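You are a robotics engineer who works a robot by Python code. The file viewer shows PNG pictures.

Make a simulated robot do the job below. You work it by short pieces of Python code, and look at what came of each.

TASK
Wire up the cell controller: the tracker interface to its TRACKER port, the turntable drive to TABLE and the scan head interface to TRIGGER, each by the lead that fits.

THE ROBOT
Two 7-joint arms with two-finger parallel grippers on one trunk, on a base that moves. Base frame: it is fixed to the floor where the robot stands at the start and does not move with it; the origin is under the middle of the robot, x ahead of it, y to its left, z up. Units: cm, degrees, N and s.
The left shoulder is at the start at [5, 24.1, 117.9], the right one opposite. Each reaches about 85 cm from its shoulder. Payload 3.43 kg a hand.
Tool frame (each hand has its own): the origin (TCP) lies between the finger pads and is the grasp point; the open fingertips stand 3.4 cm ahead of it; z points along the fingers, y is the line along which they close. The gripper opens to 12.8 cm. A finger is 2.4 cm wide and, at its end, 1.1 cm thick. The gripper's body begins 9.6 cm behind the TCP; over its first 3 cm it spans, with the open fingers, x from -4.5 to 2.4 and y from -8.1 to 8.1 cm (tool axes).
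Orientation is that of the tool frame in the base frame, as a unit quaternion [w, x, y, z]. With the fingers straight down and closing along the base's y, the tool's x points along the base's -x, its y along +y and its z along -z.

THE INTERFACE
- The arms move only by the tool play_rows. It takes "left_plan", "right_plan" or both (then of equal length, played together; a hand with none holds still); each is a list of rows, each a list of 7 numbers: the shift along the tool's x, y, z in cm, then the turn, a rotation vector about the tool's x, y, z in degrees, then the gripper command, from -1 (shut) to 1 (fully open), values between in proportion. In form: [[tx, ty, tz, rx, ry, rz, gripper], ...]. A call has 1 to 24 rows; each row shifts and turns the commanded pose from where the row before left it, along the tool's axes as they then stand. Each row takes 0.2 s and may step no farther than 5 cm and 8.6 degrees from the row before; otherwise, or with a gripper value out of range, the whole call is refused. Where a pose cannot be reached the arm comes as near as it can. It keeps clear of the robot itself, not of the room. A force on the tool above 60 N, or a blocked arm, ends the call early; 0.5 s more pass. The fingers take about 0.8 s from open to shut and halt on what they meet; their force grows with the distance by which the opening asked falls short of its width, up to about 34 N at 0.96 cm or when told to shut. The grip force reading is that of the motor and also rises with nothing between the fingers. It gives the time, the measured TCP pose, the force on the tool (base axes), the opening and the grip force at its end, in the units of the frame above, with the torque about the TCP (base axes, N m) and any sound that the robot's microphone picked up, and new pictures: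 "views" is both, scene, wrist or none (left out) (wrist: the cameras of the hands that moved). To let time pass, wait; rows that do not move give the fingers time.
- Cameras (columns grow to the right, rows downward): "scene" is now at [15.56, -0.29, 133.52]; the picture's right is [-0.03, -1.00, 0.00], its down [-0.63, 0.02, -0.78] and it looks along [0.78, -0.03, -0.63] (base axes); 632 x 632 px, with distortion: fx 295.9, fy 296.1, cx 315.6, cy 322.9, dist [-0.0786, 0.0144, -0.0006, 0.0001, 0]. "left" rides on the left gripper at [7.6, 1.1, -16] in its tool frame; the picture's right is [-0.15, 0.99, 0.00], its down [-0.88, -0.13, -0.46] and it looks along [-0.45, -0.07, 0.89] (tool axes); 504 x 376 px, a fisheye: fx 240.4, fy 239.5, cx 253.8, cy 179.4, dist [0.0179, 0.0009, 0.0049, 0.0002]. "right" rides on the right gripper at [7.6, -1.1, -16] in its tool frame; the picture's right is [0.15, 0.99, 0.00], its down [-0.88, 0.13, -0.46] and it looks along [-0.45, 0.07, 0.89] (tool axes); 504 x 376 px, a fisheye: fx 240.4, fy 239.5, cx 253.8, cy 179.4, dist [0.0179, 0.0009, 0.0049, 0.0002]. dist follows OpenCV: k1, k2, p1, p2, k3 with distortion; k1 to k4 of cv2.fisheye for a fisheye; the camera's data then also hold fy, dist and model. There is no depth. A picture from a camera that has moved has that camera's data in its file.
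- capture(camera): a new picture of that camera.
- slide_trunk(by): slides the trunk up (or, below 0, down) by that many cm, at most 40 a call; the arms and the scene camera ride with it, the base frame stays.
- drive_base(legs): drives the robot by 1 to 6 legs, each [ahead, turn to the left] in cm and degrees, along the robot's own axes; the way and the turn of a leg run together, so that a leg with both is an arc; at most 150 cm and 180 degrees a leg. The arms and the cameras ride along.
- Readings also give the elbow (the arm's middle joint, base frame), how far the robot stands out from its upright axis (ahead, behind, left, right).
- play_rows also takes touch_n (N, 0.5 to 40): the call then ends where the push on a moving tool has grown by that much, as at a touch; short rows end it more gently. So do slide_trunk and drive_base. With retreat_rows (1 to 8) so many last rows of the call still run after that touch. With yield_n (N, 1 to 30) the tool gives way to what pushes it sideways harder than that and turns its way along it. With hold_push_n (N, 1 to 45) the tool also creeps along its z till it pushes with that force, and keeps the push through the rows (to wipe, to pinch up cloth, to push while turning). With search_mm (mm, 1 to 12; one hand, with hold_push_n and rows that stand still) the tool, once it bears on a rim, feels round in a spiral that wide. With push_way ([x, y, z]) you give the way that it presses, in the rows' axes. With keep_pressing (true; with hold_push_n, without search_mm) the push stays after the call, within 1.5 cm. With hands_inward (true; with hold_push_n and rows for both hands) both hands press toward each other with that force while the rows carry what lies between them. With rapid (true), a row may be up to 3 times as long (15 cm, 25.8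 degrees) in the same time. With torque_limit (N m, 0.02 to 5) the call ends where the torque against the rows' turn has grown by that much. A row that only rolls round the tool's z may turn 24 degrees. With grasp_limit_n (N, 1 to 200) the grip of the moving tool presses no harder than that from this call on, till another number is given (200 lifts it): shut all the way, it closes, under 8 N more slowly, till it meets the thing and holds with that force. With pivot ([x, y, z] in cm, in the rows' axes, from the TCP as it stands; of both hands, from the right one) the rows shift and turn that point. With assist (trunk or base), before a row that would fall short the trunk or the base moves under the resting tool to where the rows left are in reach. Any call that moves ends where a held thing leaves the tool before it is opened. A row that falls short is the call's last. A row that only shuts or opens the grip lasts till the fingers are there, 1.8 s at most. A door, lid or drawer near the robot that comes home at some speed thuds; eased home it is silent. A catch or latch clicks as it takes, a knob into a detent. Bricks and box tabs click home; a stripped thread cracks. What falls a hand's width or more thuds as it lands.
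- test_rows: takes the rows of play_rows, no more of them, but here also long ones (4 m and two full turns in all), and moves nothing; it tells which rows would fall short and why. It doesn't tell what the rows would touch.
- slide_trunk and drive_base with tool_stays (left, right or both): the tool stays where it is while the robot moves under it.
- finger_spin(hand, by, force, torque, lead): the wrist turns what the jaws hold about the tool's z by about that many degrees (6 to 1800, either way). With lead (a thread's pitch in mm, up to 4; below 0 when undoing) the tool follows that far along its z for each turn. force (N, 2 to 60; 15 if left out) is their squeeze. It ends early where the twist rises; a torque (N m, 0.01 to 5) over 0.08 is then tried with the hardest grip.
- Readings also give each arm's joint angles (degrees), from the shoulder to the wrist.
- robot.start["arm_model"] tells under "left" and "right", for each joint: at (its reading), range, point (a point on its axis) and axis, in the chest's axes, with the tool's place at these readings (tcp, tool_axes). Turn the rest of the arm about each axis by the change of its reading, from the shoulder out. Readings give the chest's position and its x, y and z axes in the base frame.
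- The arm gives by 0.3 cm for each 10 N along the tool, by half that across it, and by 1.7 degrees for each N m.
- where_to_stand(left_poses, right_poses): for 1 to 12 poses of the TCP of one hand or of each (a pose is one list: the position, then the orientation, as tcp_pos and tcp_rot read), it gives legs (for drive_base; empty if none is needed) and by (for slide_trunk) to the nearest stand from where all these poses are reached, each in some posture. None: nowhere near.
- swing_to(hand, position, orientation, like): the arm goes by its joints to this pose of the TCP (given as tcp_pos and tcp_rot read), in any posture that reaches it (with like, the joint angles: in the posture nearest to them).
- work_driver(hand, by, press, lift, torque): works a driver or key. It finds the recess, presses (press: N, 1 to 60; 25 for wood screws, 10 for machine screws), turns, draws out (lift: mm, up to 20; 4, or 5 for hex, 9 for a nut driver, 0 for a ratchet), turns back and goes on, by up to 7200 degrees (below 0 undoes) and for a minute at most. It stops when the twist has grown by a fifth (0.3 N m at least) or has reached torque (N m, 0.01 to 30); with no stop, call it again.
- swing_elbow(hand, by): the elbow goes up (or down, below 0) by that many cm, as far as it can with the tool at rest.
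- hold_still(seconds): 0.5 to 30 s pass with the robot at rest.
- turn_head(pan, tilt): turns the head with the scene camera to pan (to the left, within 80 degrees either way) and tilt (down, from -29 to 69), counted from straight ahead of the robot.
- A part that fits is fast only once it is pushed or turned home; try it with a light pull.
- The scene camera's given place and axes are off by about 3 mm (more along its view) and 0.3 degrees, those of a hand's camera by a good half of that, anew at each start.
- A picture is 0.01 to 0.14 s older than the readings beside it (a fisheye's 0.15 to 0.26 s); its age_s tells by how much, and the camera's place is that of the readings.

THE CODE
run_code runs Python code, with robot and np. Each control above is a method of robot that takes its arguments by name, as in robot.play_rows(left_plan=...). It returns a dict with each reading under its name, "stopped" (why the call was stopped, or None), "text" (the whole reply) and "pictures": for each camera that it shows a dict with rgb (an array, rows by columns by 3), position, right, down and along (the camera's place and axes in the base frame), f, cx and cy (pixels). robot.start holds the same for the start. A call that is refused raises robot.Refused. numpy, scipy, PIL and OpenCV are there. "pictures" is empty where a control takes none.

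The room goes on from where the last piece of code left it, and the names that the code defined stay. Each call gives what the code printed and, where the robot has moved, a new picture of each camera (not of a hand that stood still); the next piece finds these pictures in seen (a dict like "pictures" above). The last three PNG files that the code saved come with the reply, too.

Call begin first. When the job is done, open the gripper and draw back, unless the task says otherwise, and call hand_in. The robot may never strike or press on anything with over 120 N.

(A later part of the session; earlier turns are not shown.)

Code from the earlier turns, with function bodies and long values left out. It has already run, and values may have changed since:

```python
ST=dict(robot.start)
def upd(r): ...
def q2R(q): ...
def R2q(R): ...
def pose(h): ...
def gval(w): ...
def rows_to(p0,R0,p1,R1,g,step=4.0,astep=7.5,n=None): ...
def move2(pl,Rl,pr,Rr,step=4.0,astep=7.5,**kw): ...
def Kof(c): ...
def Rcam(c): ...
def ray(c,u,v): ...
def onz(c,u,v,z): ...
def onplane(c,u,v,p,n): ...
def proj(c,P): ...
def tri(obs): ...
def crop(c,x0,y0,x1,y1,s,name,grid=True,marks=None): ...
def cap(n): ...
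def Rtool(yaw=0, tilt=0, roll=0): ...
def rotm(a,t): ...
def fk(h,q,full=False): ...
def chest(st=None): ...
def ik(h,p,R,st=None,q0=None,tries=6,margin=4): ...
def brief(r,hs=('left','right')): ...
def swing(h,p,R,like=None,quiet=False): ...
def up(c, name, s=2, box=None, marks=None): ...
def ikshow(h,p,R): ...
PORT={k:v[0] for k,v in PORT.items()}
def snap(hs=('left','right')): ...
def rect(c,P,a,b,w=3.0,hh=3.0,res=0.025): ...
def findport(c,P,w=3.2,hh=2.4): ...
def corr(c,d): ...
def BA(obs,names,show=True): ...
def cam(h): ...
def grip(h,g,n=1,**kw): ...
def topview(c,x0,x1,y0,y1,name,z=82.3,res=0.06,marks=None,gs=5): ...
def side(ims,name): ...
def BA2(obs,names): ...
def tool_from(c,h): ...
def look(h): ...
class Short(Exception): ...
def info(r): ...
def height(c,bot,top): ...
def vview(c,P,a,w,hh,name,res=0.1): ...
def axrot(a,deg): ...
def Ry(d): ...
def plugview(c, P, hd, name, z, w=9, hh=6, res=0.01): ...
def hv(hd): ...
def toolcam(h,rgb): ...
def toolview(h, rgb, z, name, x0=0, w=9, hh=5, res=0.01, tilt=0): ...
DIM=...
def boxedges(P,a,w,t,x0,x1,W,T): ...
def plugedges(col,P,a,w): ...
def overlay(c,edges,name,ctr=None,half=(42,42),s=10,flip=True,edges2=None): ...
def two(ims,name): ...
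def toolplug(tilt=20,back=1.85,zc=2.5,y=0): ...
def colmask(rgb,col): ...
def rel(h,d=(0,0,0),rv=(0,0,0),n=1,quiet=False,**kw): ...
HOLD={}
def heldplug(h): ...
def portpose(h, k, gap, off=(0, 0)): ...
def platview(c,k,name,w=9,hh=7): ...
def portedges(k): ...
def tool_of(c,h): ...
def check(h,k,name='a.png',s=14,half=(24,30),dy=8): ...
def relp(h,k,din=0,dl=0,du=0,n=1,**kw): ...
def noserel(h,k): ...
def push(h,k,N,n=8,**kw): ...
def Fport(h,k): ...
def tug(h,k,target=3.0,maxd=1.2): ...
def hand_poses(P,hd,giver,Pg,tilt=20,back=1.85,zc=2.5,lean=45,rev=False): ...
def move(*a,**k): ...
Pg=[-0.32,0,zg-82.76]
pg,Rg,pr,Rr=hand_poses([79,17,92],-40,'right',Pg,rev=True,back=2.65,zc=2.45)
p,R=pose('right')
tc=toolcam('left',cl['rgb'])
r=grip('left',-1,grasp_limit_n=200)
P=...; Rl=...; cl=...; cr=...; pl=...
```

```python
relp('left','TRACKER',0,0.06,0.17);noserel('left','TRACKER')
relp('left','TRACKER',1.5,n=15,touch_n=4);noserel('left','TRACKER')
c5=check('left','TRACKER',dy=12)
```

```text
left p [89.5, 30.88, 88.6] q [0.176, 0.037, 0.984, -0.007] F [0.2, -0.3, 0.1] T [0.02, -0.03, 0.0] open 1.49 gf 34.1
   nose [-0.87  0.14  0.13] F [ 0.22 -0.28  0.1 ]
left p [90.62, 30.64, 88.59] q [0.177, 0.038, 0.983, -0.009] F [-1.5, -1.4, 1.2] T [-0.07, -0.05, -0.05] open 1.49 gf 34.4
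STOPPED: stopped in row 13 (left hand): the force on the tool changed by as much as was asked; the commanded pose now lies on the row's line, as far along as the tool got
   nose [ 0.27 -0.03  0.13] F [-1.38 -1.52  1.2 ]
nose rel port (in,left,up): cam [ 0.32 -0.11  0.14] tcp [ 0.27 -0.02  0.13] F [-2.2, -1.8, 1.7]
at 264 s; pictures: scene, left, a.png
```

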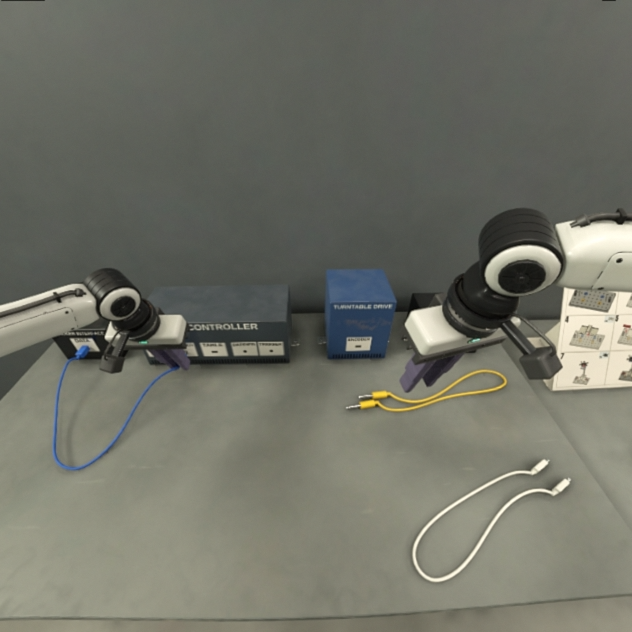

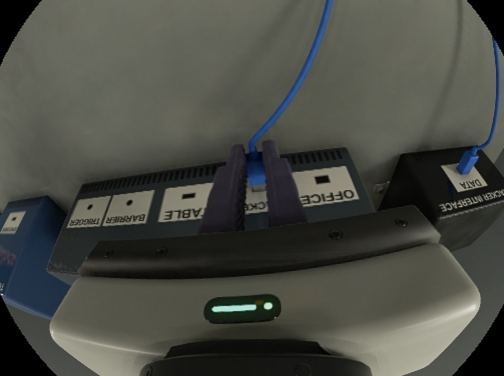

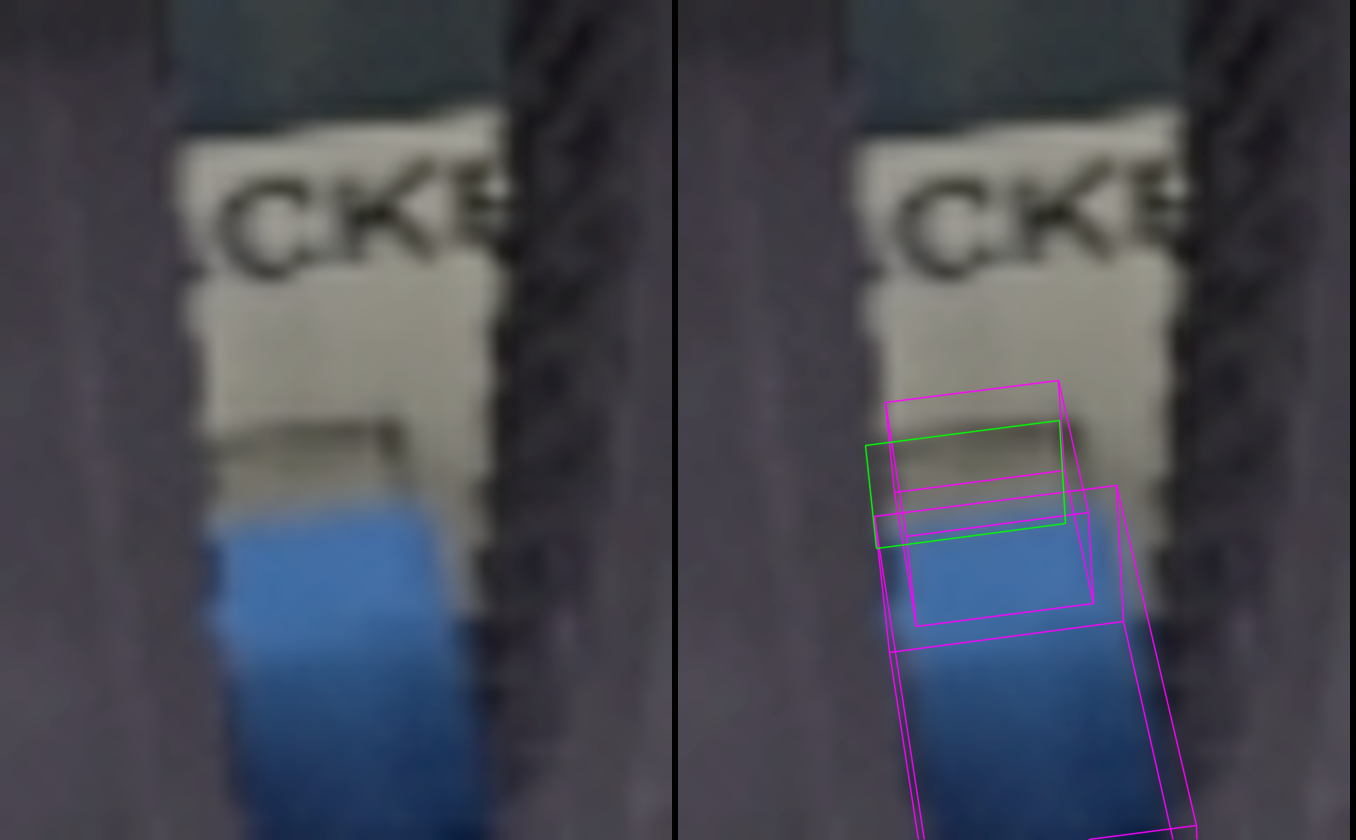

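```python
relp('left','TRACKER',0,-0.05,0.05);noserel('left','TRACKER')
relp('left','TRACKER',0.8,n=10,touch_n=7);d=noserel('left','TRACKER')
if d>0.5:
    r=push('left','TRACKER',15,n=10)
c5=check('left','TRACKER',dy=12)
```

```text
left p [90.62, 30.64, 88.59] q [0.177, 0.038, 0.983, -0.009] F [0.9, -1.4, 0.6] T [-0.03, -0.06, -0.1] open 1.49 gf 33.7
   nose [ 0.27 -0.03  0.13] F [ 1.01 -1.32  0.6 ]
left p [90.87, 30.57, 88.68] q [0.172, 0.037, 0.984, -0.007] F [-0.2, -0.8, 0.3] T [0.03, 0.04, -0.01] open 1.49 gf 33.5
STOPPED: stopped in row 9 (left hand): the force on the tool changed by as much as was asked; the commanded pose now lies on the row's line, as far along as the tool got
   nose [ 0.5  -0.06  0.17] F [-0.14 -0.81  0.3 ]
left p [91.47, 30.51, 88.72] q [0.167, 0.038, 0.985, -0.006] F [-16.2, -0.2, 3.8] T [-0.03, 0.18, -0.05] open 1.49 gf 34.4
heard snap
  >> heard: snap
   nose [ 1.08 -0.08  0.16] F [-16.13  -1.5    3.8 ]
nose rel port (in,left,up): cam [ 1.14 -0.11  0.2 ] tcp [ 1.08 -0.08  0.16] F [-16.2, 1.8, 4.2]
at 269 s; pictures: scene, left, a.png
```

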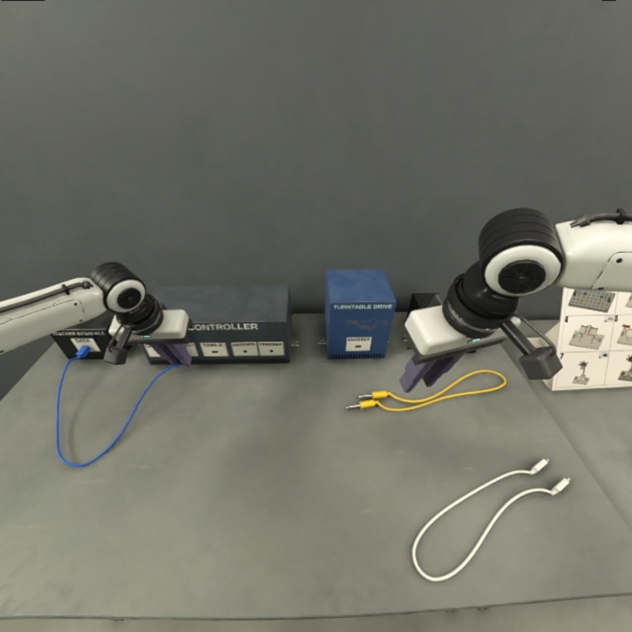

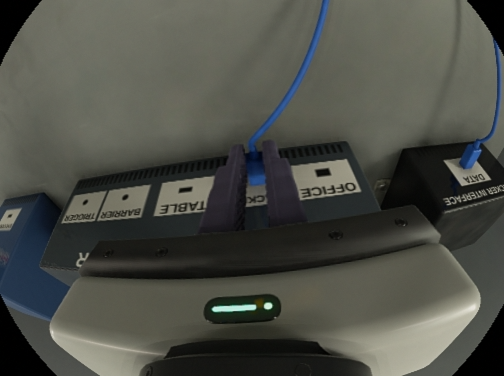

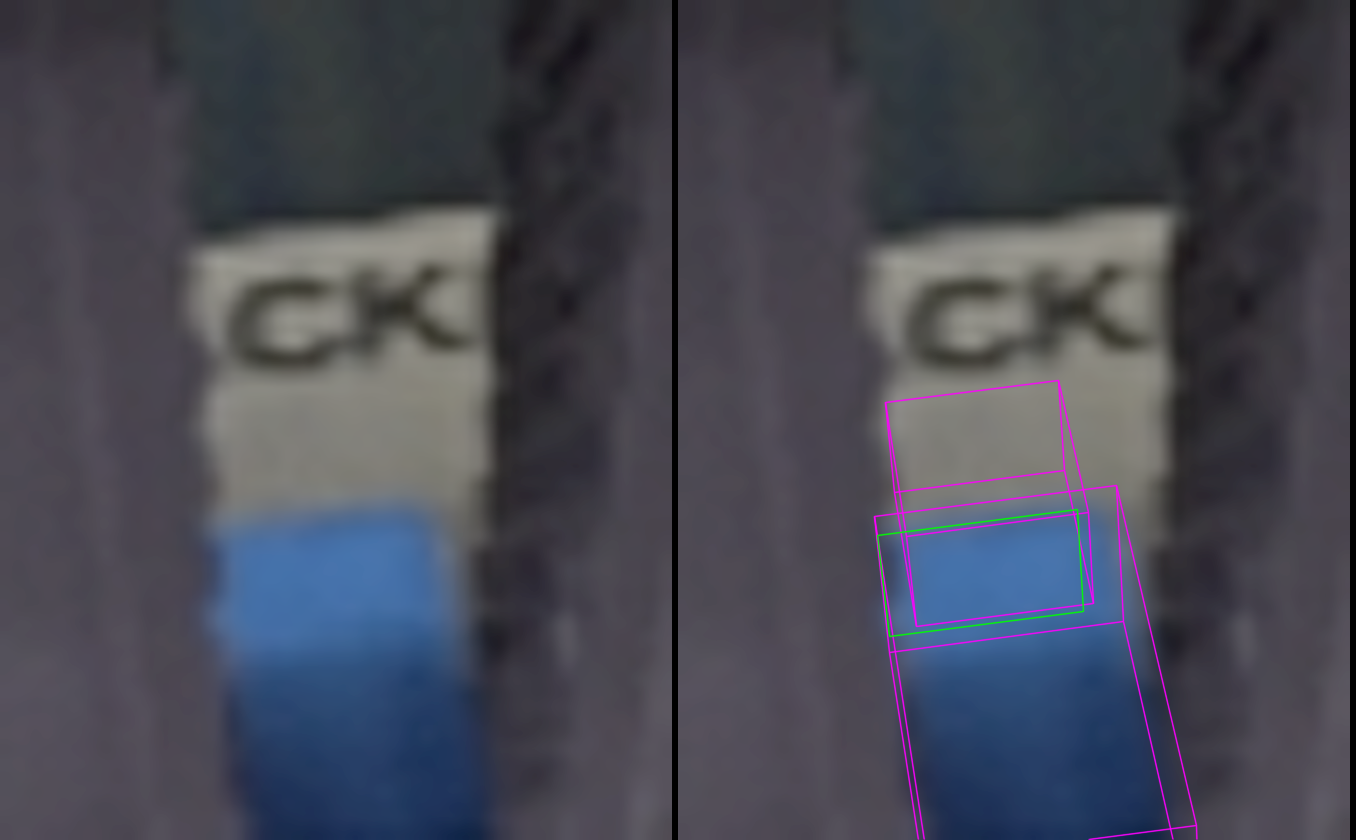

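```python
F,d=tug('left','TRACKER');print(F,d)
relp('left','TRACKER',0.04*F[0],0,0);print(Fport('left','TRACKER'))
grip('left',gval(2.8))
rel('left',[0,0,-5],n=5)
move('left',[85,28,94],Rtool(5,35),g=gval(8),step=2)
cl=look('left');overlay(cl,[],'a.png',ctr=proj(cl,PORT['TRACKER'])[0],half=(60,40),s=8)
topview(cap('scene'),45,102,-48,35,'b.png',res=0.08)
```

```text
nose [ 1.08 -0.08  0.16] F [-17.21  -0.58   4.3 ]
   nose [ 1.08 -0.08  0.16] F [-10.95   0.22   3.2 ]
   nose [ 1.09 -0.08  0.17] F [-7.1  -0.27  0.7 ]
   nose [ 1.08 -0.08  0.17] F [-3.41  0.03 -0.1 ]
   nose [ 1.08 -0.08  0.17] F [-2.54 -2.11  0.5 ]
   nose [ 1.07 -0.07  0.18] F [-0.33  1.58  0.1 ]
   nose [ 1.07 -0.08  0.18] F [-0.4   3.68 -0.5 ]
   nose [ 1.07 -0.1   0.17] F [ 2.36  1.9  -0.5 ]
   nose [ 1.07 -0.08  0.18] F [ 3.81  1.31 -0.5 ]
[ 3.81  1.31 -0.5 ] 0.8000000000000003
left p [91.43, 30.5, 88.67] q [0.173, 0.037, 0.984, -0.006] F [2.1, 1.7, -0.2] T [0.0, 0.04, 0.05] open 1.49 gf 34.0
[ 1.85  0.65 -0.1 ]
left p [91.29, 30.54, 88.71] q [0.174, 0.038, 0.984, -0.007] F [0.2, 0.1, -0.8] T [-0.01, -0.02, -0.01] open 2.77 gf 0.0
left p [89.79, 30.73, 93.56] q [0.174, 0.037, 0.984, -0.007] F [-0.2, 0.6, -0.1] T [-0.02, -0.01, 0.01] open 2.77 gf 0.0
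left p [84.9, 27.96, 93.69] q [0.299, -0.042, 0.953, 0.016] F [-0.6, -0.8, -0.3] T [-0.03, -0.01, 0.03] open 8.02 gf 0.2
at 282 s; pictures: scene, left, a.png, b.png
```

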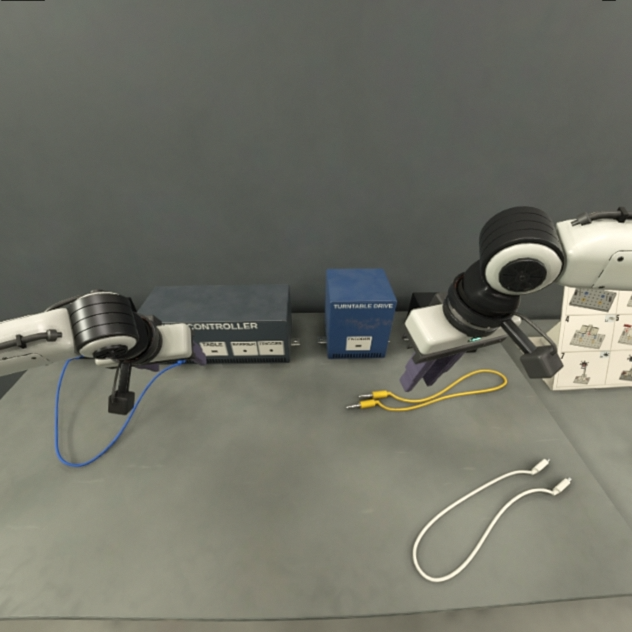

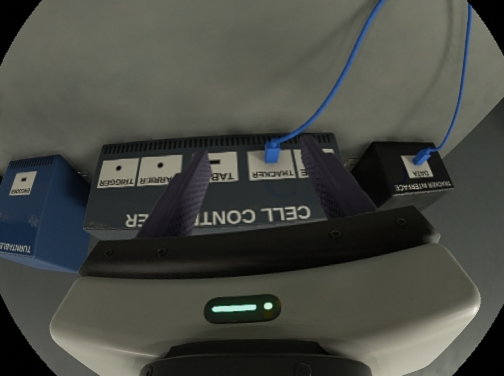

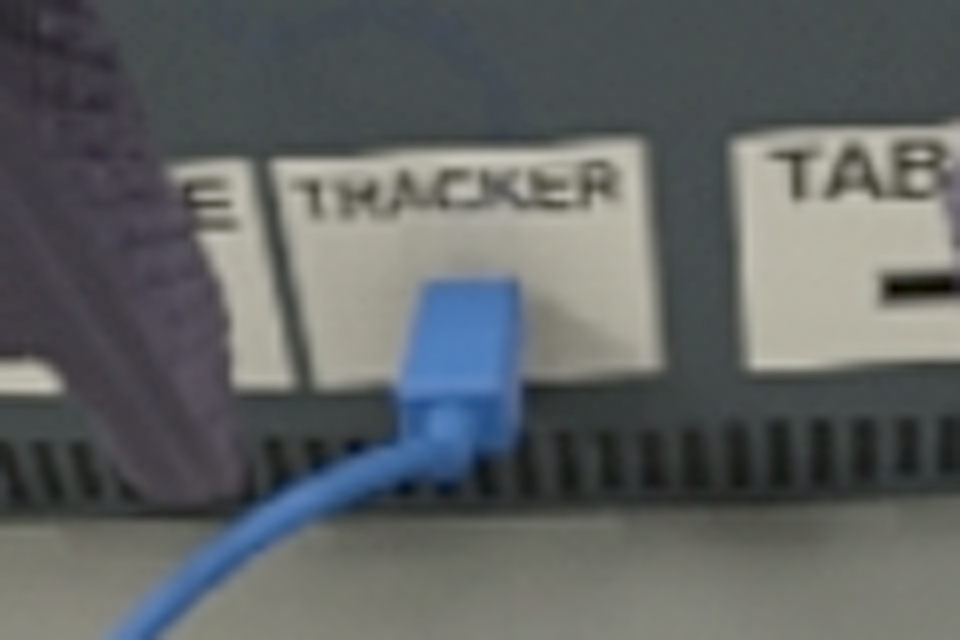

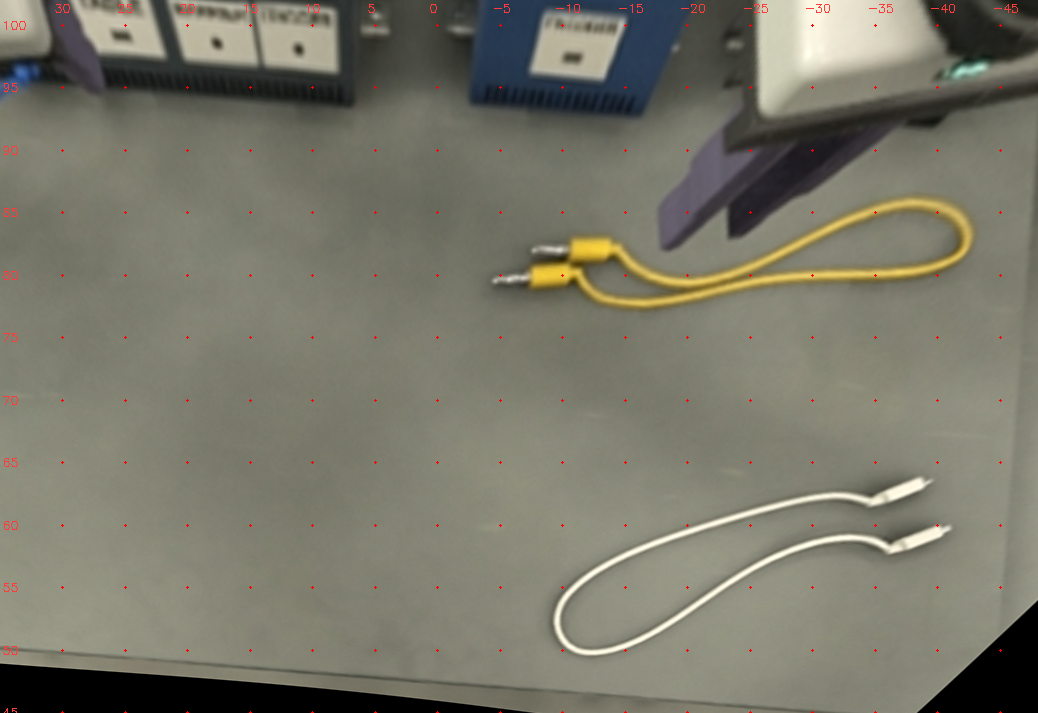

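```python
move('left',[76,35,102],Rtool(-10,20),g=gval(3.2),quiet=True)
ikshow('right',[62.6,-38.3,85.6],Rtool(-73,0))
move('right',[64,-34,96],Rtool(-50,0),g=gval(2.6),quiet=True)
move('right',[62.4,-38.3,88],Rtool(-73,0),step=2)
c=look('right');f=plugview(c,[62.1,-36.7],-73,'a.png',83.48,w=9,hh=10);print(ST['right_joint angles'])
```

```text
right 0.0 [ 107.   82. -126.  111.   85.  -72.   97.] [ 10.75 -54.63   0.55]
right p [62.53, -38.31, 88.09] q [-0.003, 0.597, 0.802, -0.001] F [0.1, -0.6, 0.1] T [0.01, 0.03, -0.04] open 2.63 gf 0.0
[103.4, 83.8, -116.8, 111.8, 86.5, -77.3, 97.2]
at 288 s; pictures: scene, right, left, a.png
```

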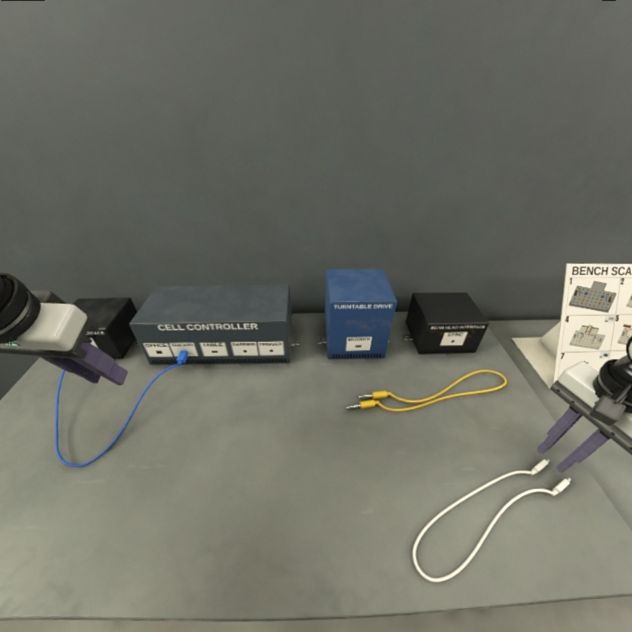

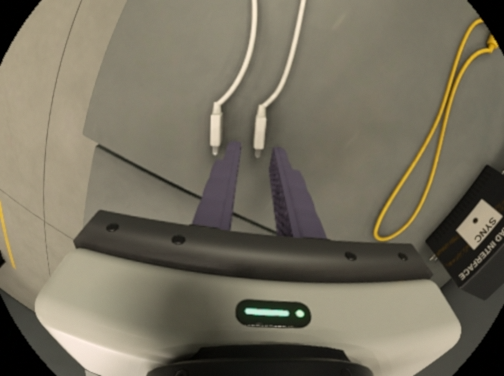

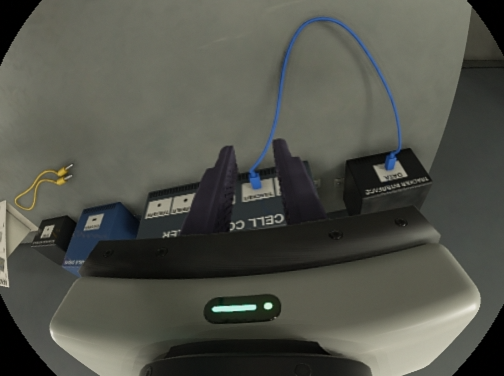

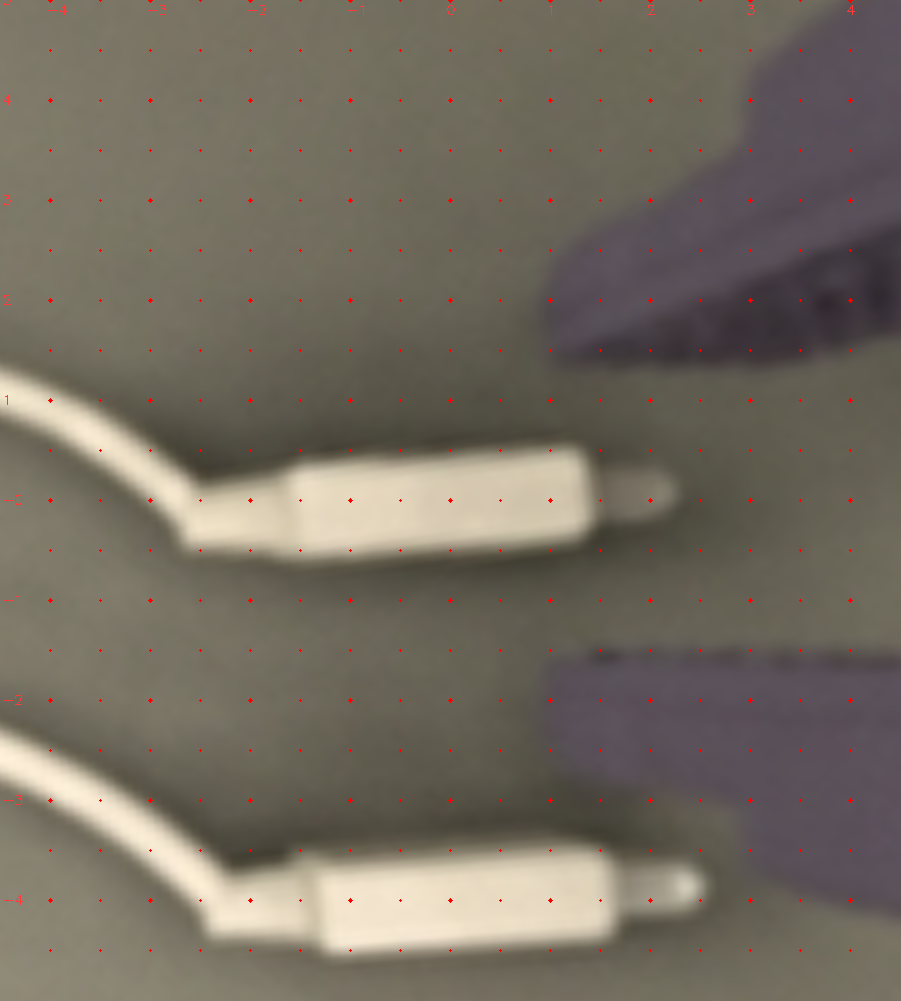

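```python
Pf=f(592,492);Pw2=f(616,890);hd=-69.3;R=Rtool(hd,0)
t=Pf+hv(hd)*0.3;t[2]=86.3
move('right',t,R,step=1,touch_n=3);t[2]=85.55
move('right',t,R,step=0.3,touch_n=3)
c=look('right');toolview('right',c['rgb'],pose('right')[0][2]-83.48,'a.png')
```

```text
right p [62.8, -38.26, 86.4] q [0.001, 0.571, 0.821, 0.001] F [1.1, 1.0, 0.0] T [-0.03, 0.02, 0.01] open 2.63 gf 0.1
right p [62.4, -38.41, 85.62] q [0.001, 0.566, 0.824, 0.001] F [0.0, -0.8, 0.9] T [-0.04, 0.0, 0.01] open 2.63 gf 0.0
at 291 s; pictures: scene, right, a.png
```

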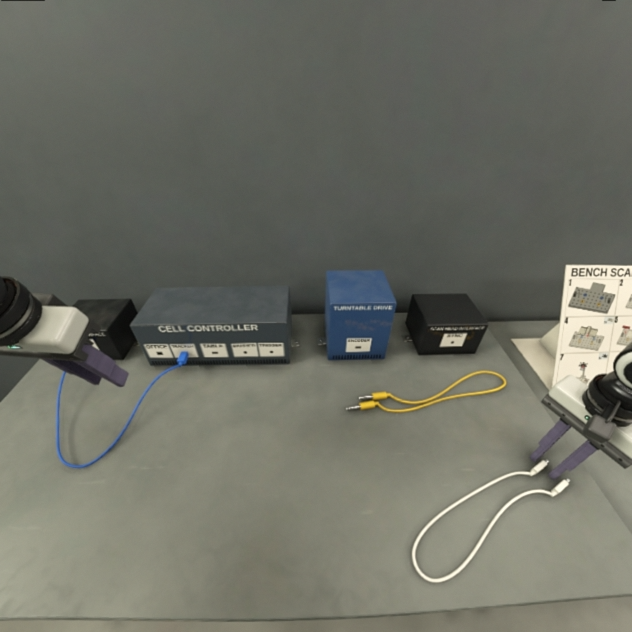

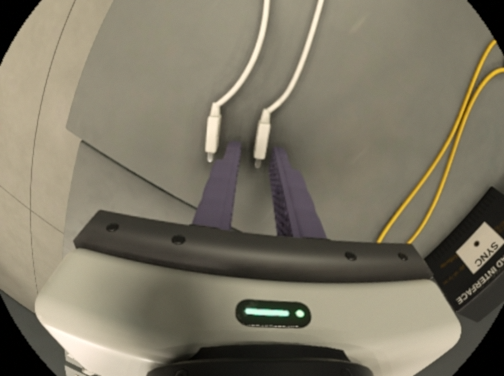

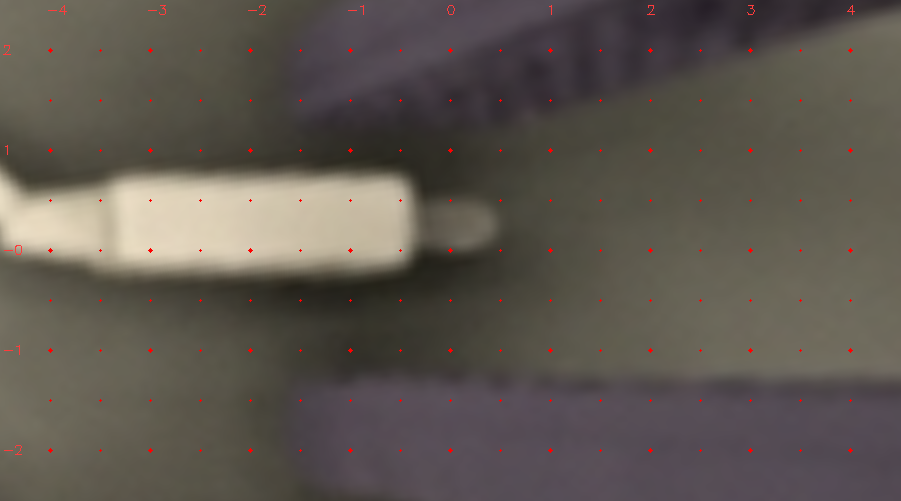

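```python
DIM['white'].update(W=1.5,T=0.92,tl=0.95,tt=0.47)
rel('right',[0.04,0.28,0.03]);zg=pose('right')[0][2]
r=grip('right',-1,grasp_limit_n=25)
assert 0.75<r['right_opening']<1.1
p,R=pose('right');r=move('right',p+[0,0.3,1.5],R,step=0.5)
Pg=[0.32,0,zg-82.74]
move('right',[68,-33,89],Rtool(-55,0),step=1.5,astep=5)
move('right',[75,-15,90],Rtool(-20,0),step=2,astep=5)
pg,Rg,pr,Rr=hand_poses([78,7,92],0,'right',Pg,back=2.65,zc=2.55)
move('right',pg,Rg,step=2,astep=5)
move('left',pr-Rr[:,2]*7,Rr,g=gval(3.2))
cr=look('right');cl=cam('left')
p,R=pose('right');P=p+R@Pg;E=plugedges('white',P,-R[:,0],R[:,2])
two([overlay(cl,E,None,s=8),overlay(cr,E,None,s=8)],'a.png')
```

```text
right p [62.83, -38.33, 85.59] q [0.001, 0.566, 0.824, 0.001] F [0.9, -0.1, 0.9] T [0.0, 0.01, 0.0] open 2.63 gf 0.2
right p [62.79, -38.28, 85.38] q [0.001, 0.566, 0.824, 0.001] F [0.6, 0.3, -0.1] T [0.03, 0.01, 0.0] open 0.79 gf 23.4
right p [62.82, -37.76, 87.02] q [0.001, 0.566, 0.824, 0.001] F [-0.4, -0.4, 0.1] T [0.0, -0.01, -0.01] open 0.79 gf 23.1
right p [68.01, -33.07, 88.9] q [0.0, 0.463, 0.886, -0.001] F [-0.8, 0.2, -0.9] T [0.01, -0.02, -0.03] open 0.79 gf 23.1
right p [74.93, -15.16, 90.05] q [-0.001, 0.174, 0.985, -0.001] F [-0.3, 0.4, 1.0] T [-0.01, 0.01, 0.02] open 0.79 gf 22.9
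right p [78.45, 5.14, 94.15] q [-0.001, 0.001, 0.924, 0.383] F [0.8, -0.1, 0.2] T [0.02, -0.03, -0.02] open 0.79 gf 23.0
left p [72.01, 13.53, 98.38] q [0.158, -0.065, 0.911, -0.375] F [0.0, 0.1, 0.6] T [0.01, 0.0, 0.01] open 3.23 gf 0.0
at 303 s; pictures: scene, right, left, a.png
```

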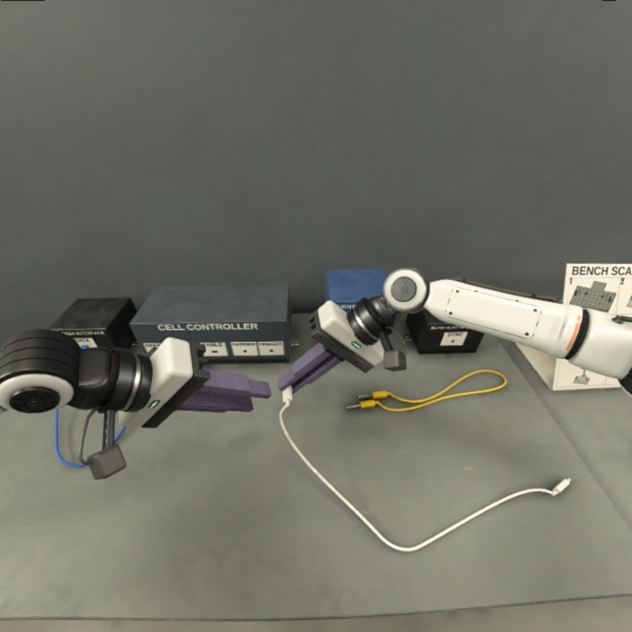

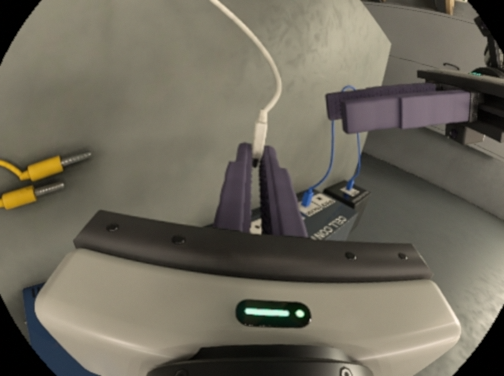

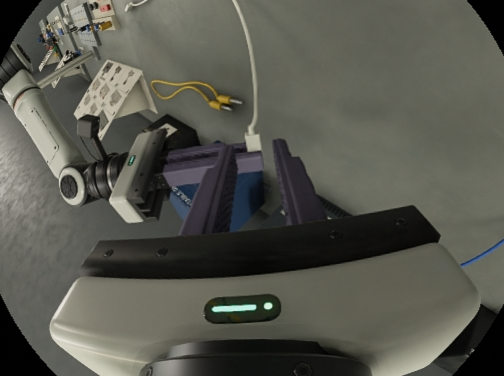

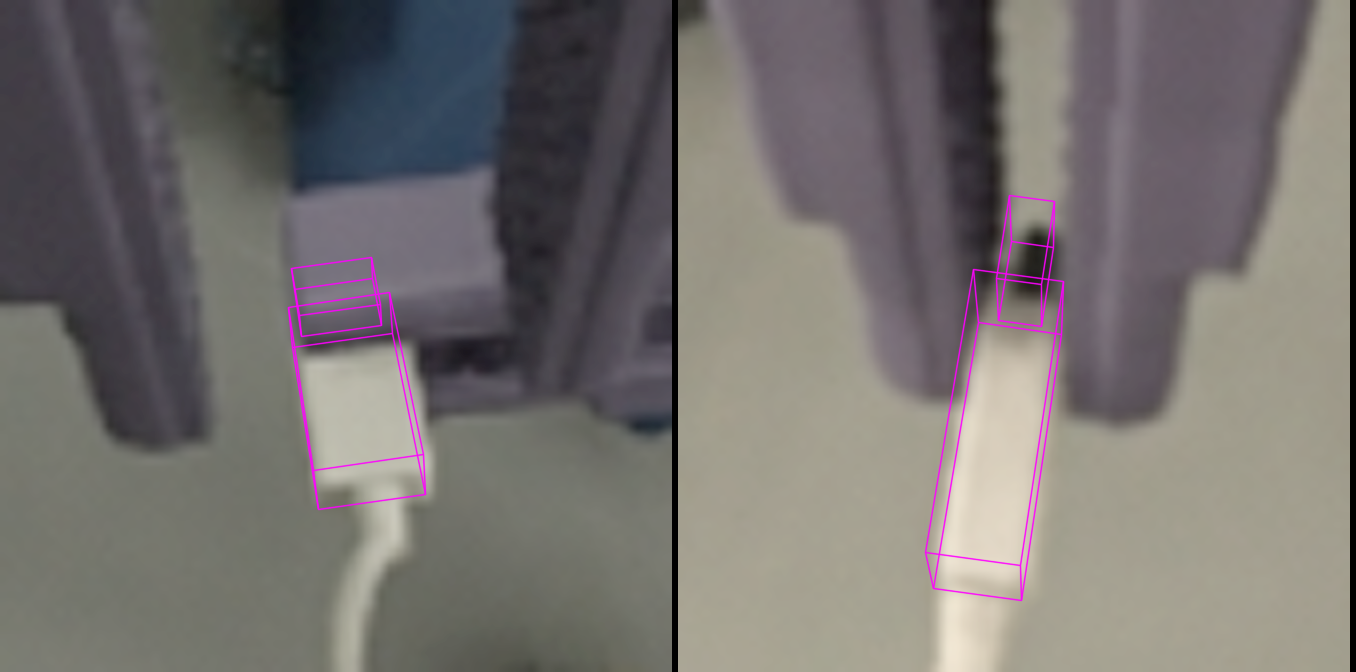

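```python
move('left',pr-Rr[:,2]*2.5,Rr,step=1.2,touch_n=3)
move('left',pr,Rr,step=0.5,touch_n=3)
def handcheck(col,giver,recv,Pg,rev,back,zc,gcol=True):
    cg=look(giver);cl=cam(recv)
    p,R=pose(giver);P=p+R@Pg;pl,Rl=pose(recv);a=R[:,0]*(1 if rev else -1)
    print('plug front in receiver tool',Rl.T@(P-pl),Rl.T@a,'want',toolplug(back=back,zc=zc)[0])
    P,a,w=toolplug(back=back,zc=zc)
    two([overlay(toolcam(recv,cl['rgb']),plugedges(col,P,a,w),None,ctr=(254,168),s=8),overlay(cg,plugedges(col,pl+Rl@P,Rl@a,Rl@w),None,s=8,edges2=fingeredges(recv))],'a.png')
def fingeredges(h):
    p,R=pose(h);o=ST[h+'_opening']/2;E=[]
    for s in(1,-1):
        E+=[(p+R@A,p+R@B) for A,B in boxedges(np.array([0,s*(o+.55),0]),np.array([0,0,1.]),np.array([1.,0,0]),np.array([0,1.,0]),0.4,3.4,2.4,1.1)]
    return E
handcheck('white','right','left',Pg,False,2.65,2.55)
```

```text
left p [73.68, 10.29, 95.36] q [0.163, -0.067, 0.909, -0.379] F [-0.1, 0.2, -0.4] T [0.05, 0.02, -0.02] open 3.23 gf 0.1
left p [74.52, 8.6, 93.75] q [0.158, -0.069, 0.909, -0.378] F [0.3, -0.3, 0.4] T [0.01, 0.0, 0.01] open 3.23 gf 0.1
plug front in receiver tool [-2.66  0.08  3.29] [-0.94 -0.    0.34] want [-2.49  0.    3.46]
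at 308 s; pictures: scene, left, a.png
```

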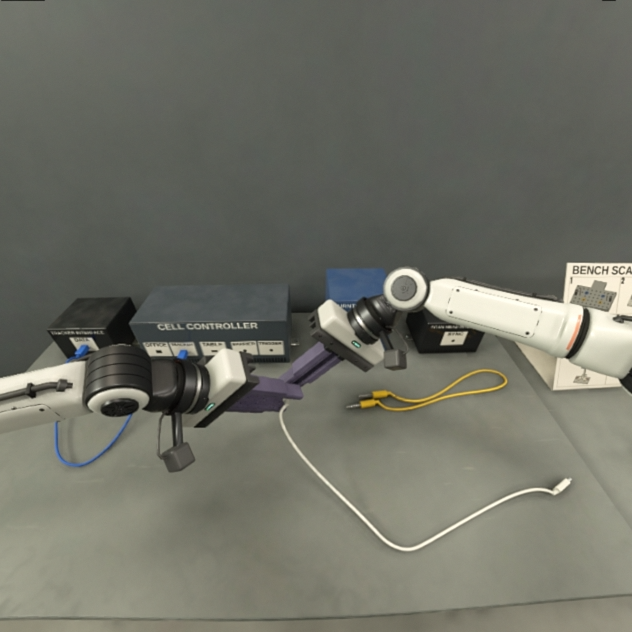

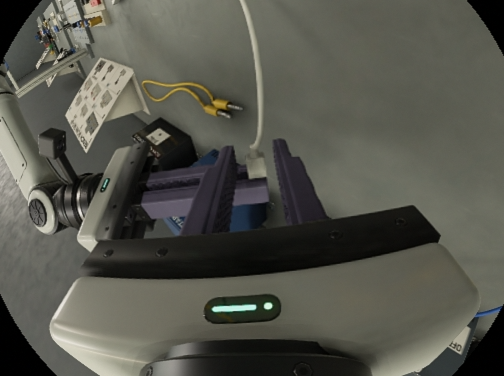

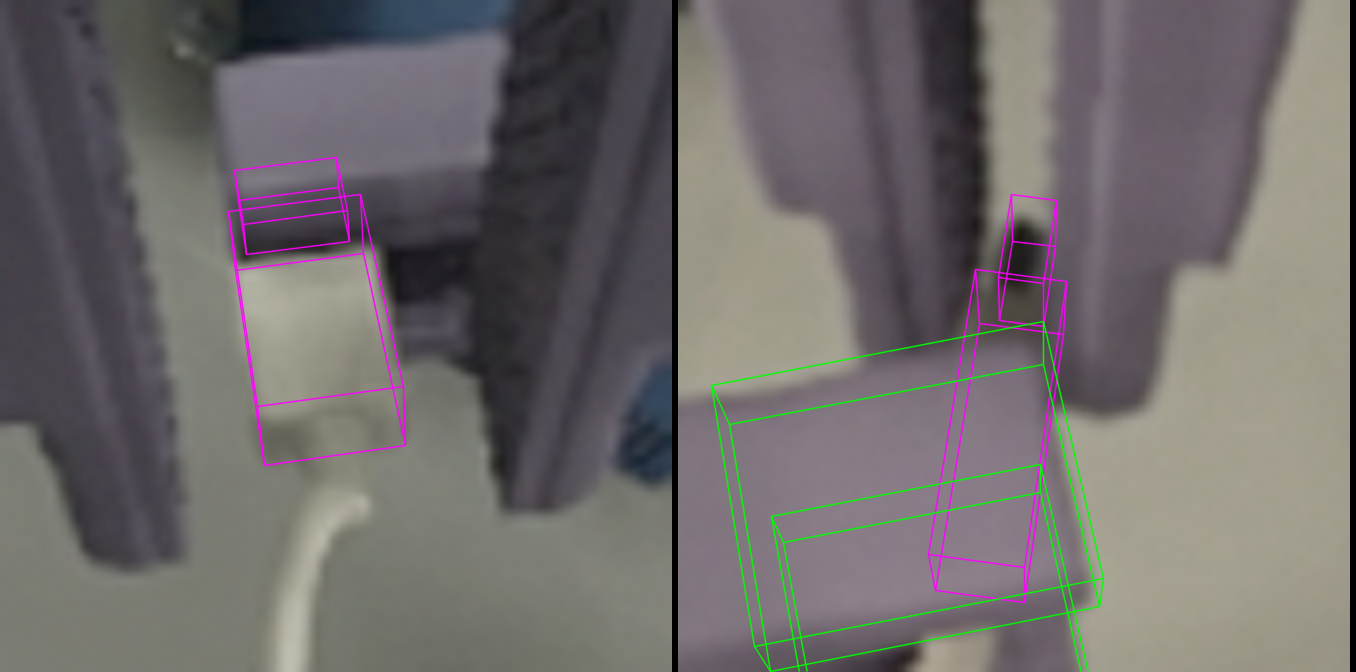

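```python
rel('left',[-0.1,0,0.03])
r=grip('left',-1,grasp_limit_n=200);brief(r,('right',))
assert 1.2<r['left_opening']<1.7
grip('right',gval(2.6))
rel('right',[-3.0,0,0],n=3)
def heldcheck(col,giver,recv,back,zc,y=0,s=10):
    cg=look(giver);cl=cam(recv);pl,Rl=pose(recv);P,a,w=toolplug(back=back,zc=zc,y=y)
    two([overlay(toolcam(recv,cl['rgb']),plugedges(col,P,a,w),None,ctr=(254,172),s=s,half=(30,36)),overlay(cg,plugedges(col,pl+Rl@P,Rl@a,Rl@w),None,s=s,half=(36,36),edges2=fingeredges(recv))],'a.png');return cg,cl
cg,cl=heldcheck('white','right','left',2.6,2.45)
```

```text
left p [74.49, 8.6, 93.78] q [0.16, -0.068, 0.909, -0.378] F [-0.5, 0.3, 0.5] T [-0.01, -0.03, 0.03] open 3.23 gf 0.1
left p [74.57, 8.69, 93.78] q [0.158, -0.066, 0.91, -0.378] F [0.9, 0.6, 0.2] T [0.04, 0.02, 0.06] open 1.47 gf 33.9
right p [78.43, 5.1, 94.19] q [0.0, 0.001, 0.924, 0.383] F [-0.8, -0.5, 0.3] T [-0.02, -0.04, 0.0] open 0.79 gf 22.6
right p [78.33, 5.18, 93.93] q [-0.002, -0.002, 0.924, 0.382] F [-0.5, -0.2, -0.8] T [0.03, 0.02, 0.02] open 2.59 gf 0.0
right p [81.32, 5.2, 94.06] q [-0.002, -0.003, 0.924, 0.383] F [-0.1, -0.1, -1.1] T [0.02, -0.01, 0.0] open 2.59 gf 0.0
at 311 s; pictures: scene, right, left, a.png
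```

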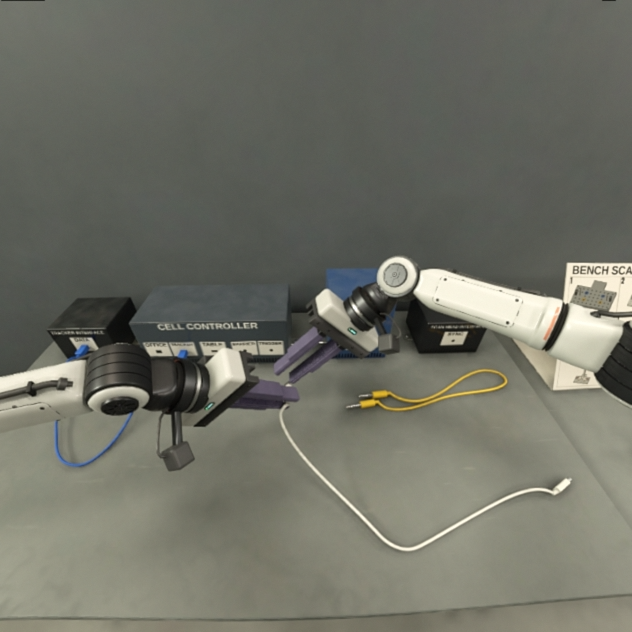

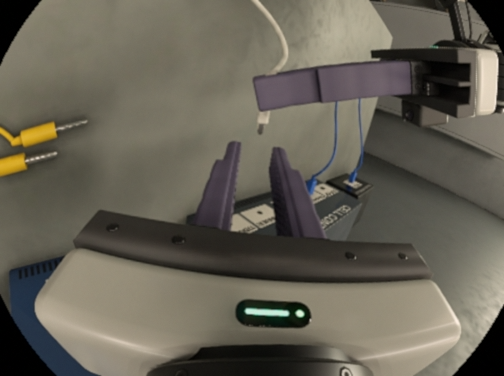

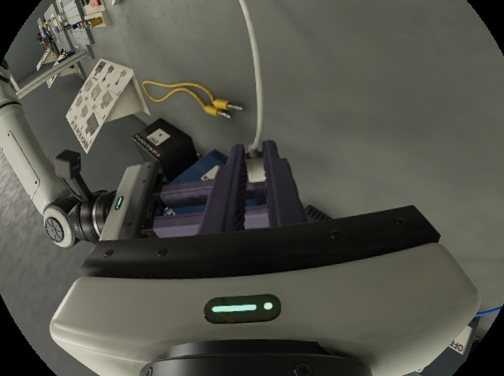

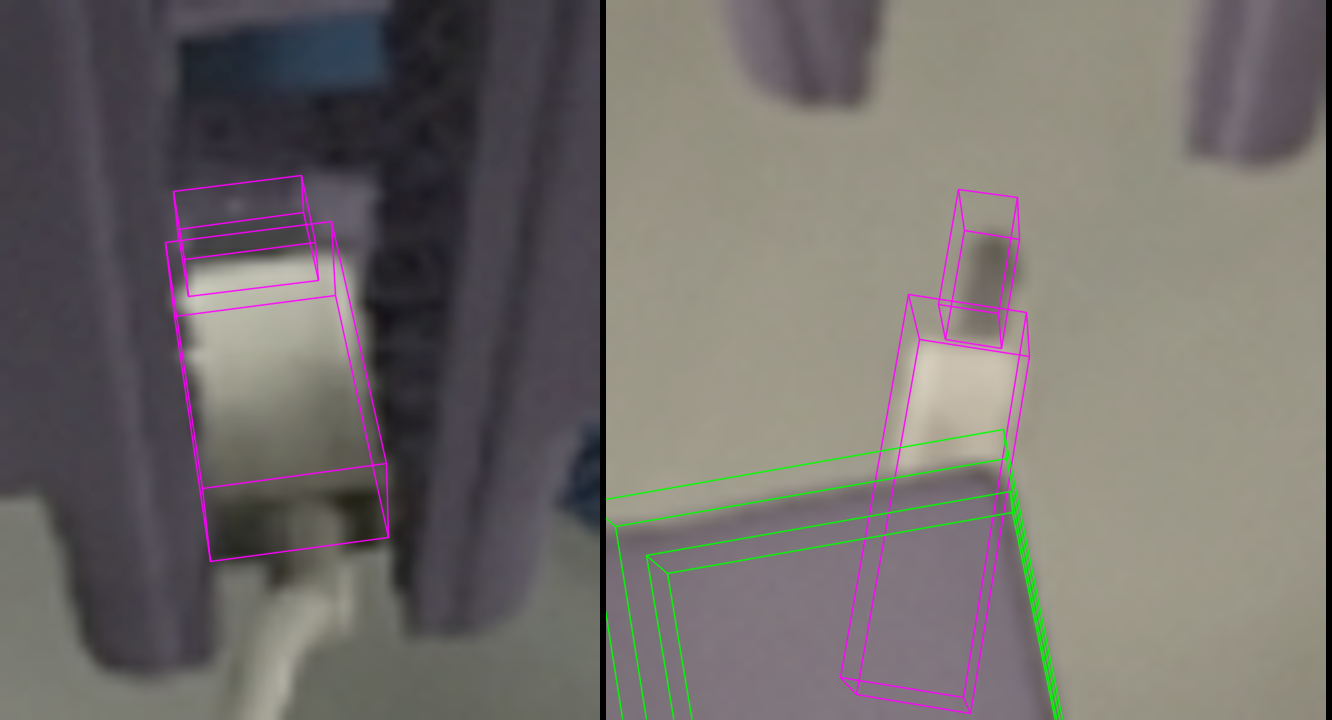

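```python
HOLD['left']=dict(col='white',tilt=20,back=2.45,zc=2.48,y=-0.08)
rel('right',[0,0,-6],n=3,quiet=True)
move('right',[70,-16,100],Rtool(0,15),quiet=True)
move('left',[82,19,91],Rtool(-4.6,20),step=2,astep=5)
move('left',*portpose('left','TABLE',3.0,(0,0.12)),step=1.5)
c3=check('left','TABLE','a.png',dy=12)
move('left',*portpose('left','TABLE',0.8,(0,0.12)),step=0.6,touch_n=3)
c4=check('left','TABLE','b.png',dy=12)
```

```text
left p [81.81, 19.09, 90.91] q [0.177, 0.039, 0.984, -0.005] F [0.8, 0.3, -0.5] T [0.05, -0.01, -0.01] open 1.47 gf 33.5
left p [87.39, 23.99, 88.66] q [0.174, 0.041, 0.984, -0.01] F [0.0, 0.5, -0.6] T [-0.03, 0.03, -0.01] open 1.47 gf 34.2
nose rel port (in,left,up): cam [-2.71 -0.19  0.08] tcp [-2.91  0.01  0.06] F [0.6, -0.6, 0.2]
left p [89.55, 23.67, 88.87] q [0.174, 0.041, 0.984, -0.006] F [-0.7, -0.5, 0.5] T [0.01, -0.01, -0.02] open 1.47 gf 34.3
nose rel port (in,left,up): cam [-0.69  0.04  0.26] tcp [-0.69 -0.06  0.24] F [-0.3, -0.2, 0.5]
at 321 s; pictures: scene, right, left, a.png, b.png
```

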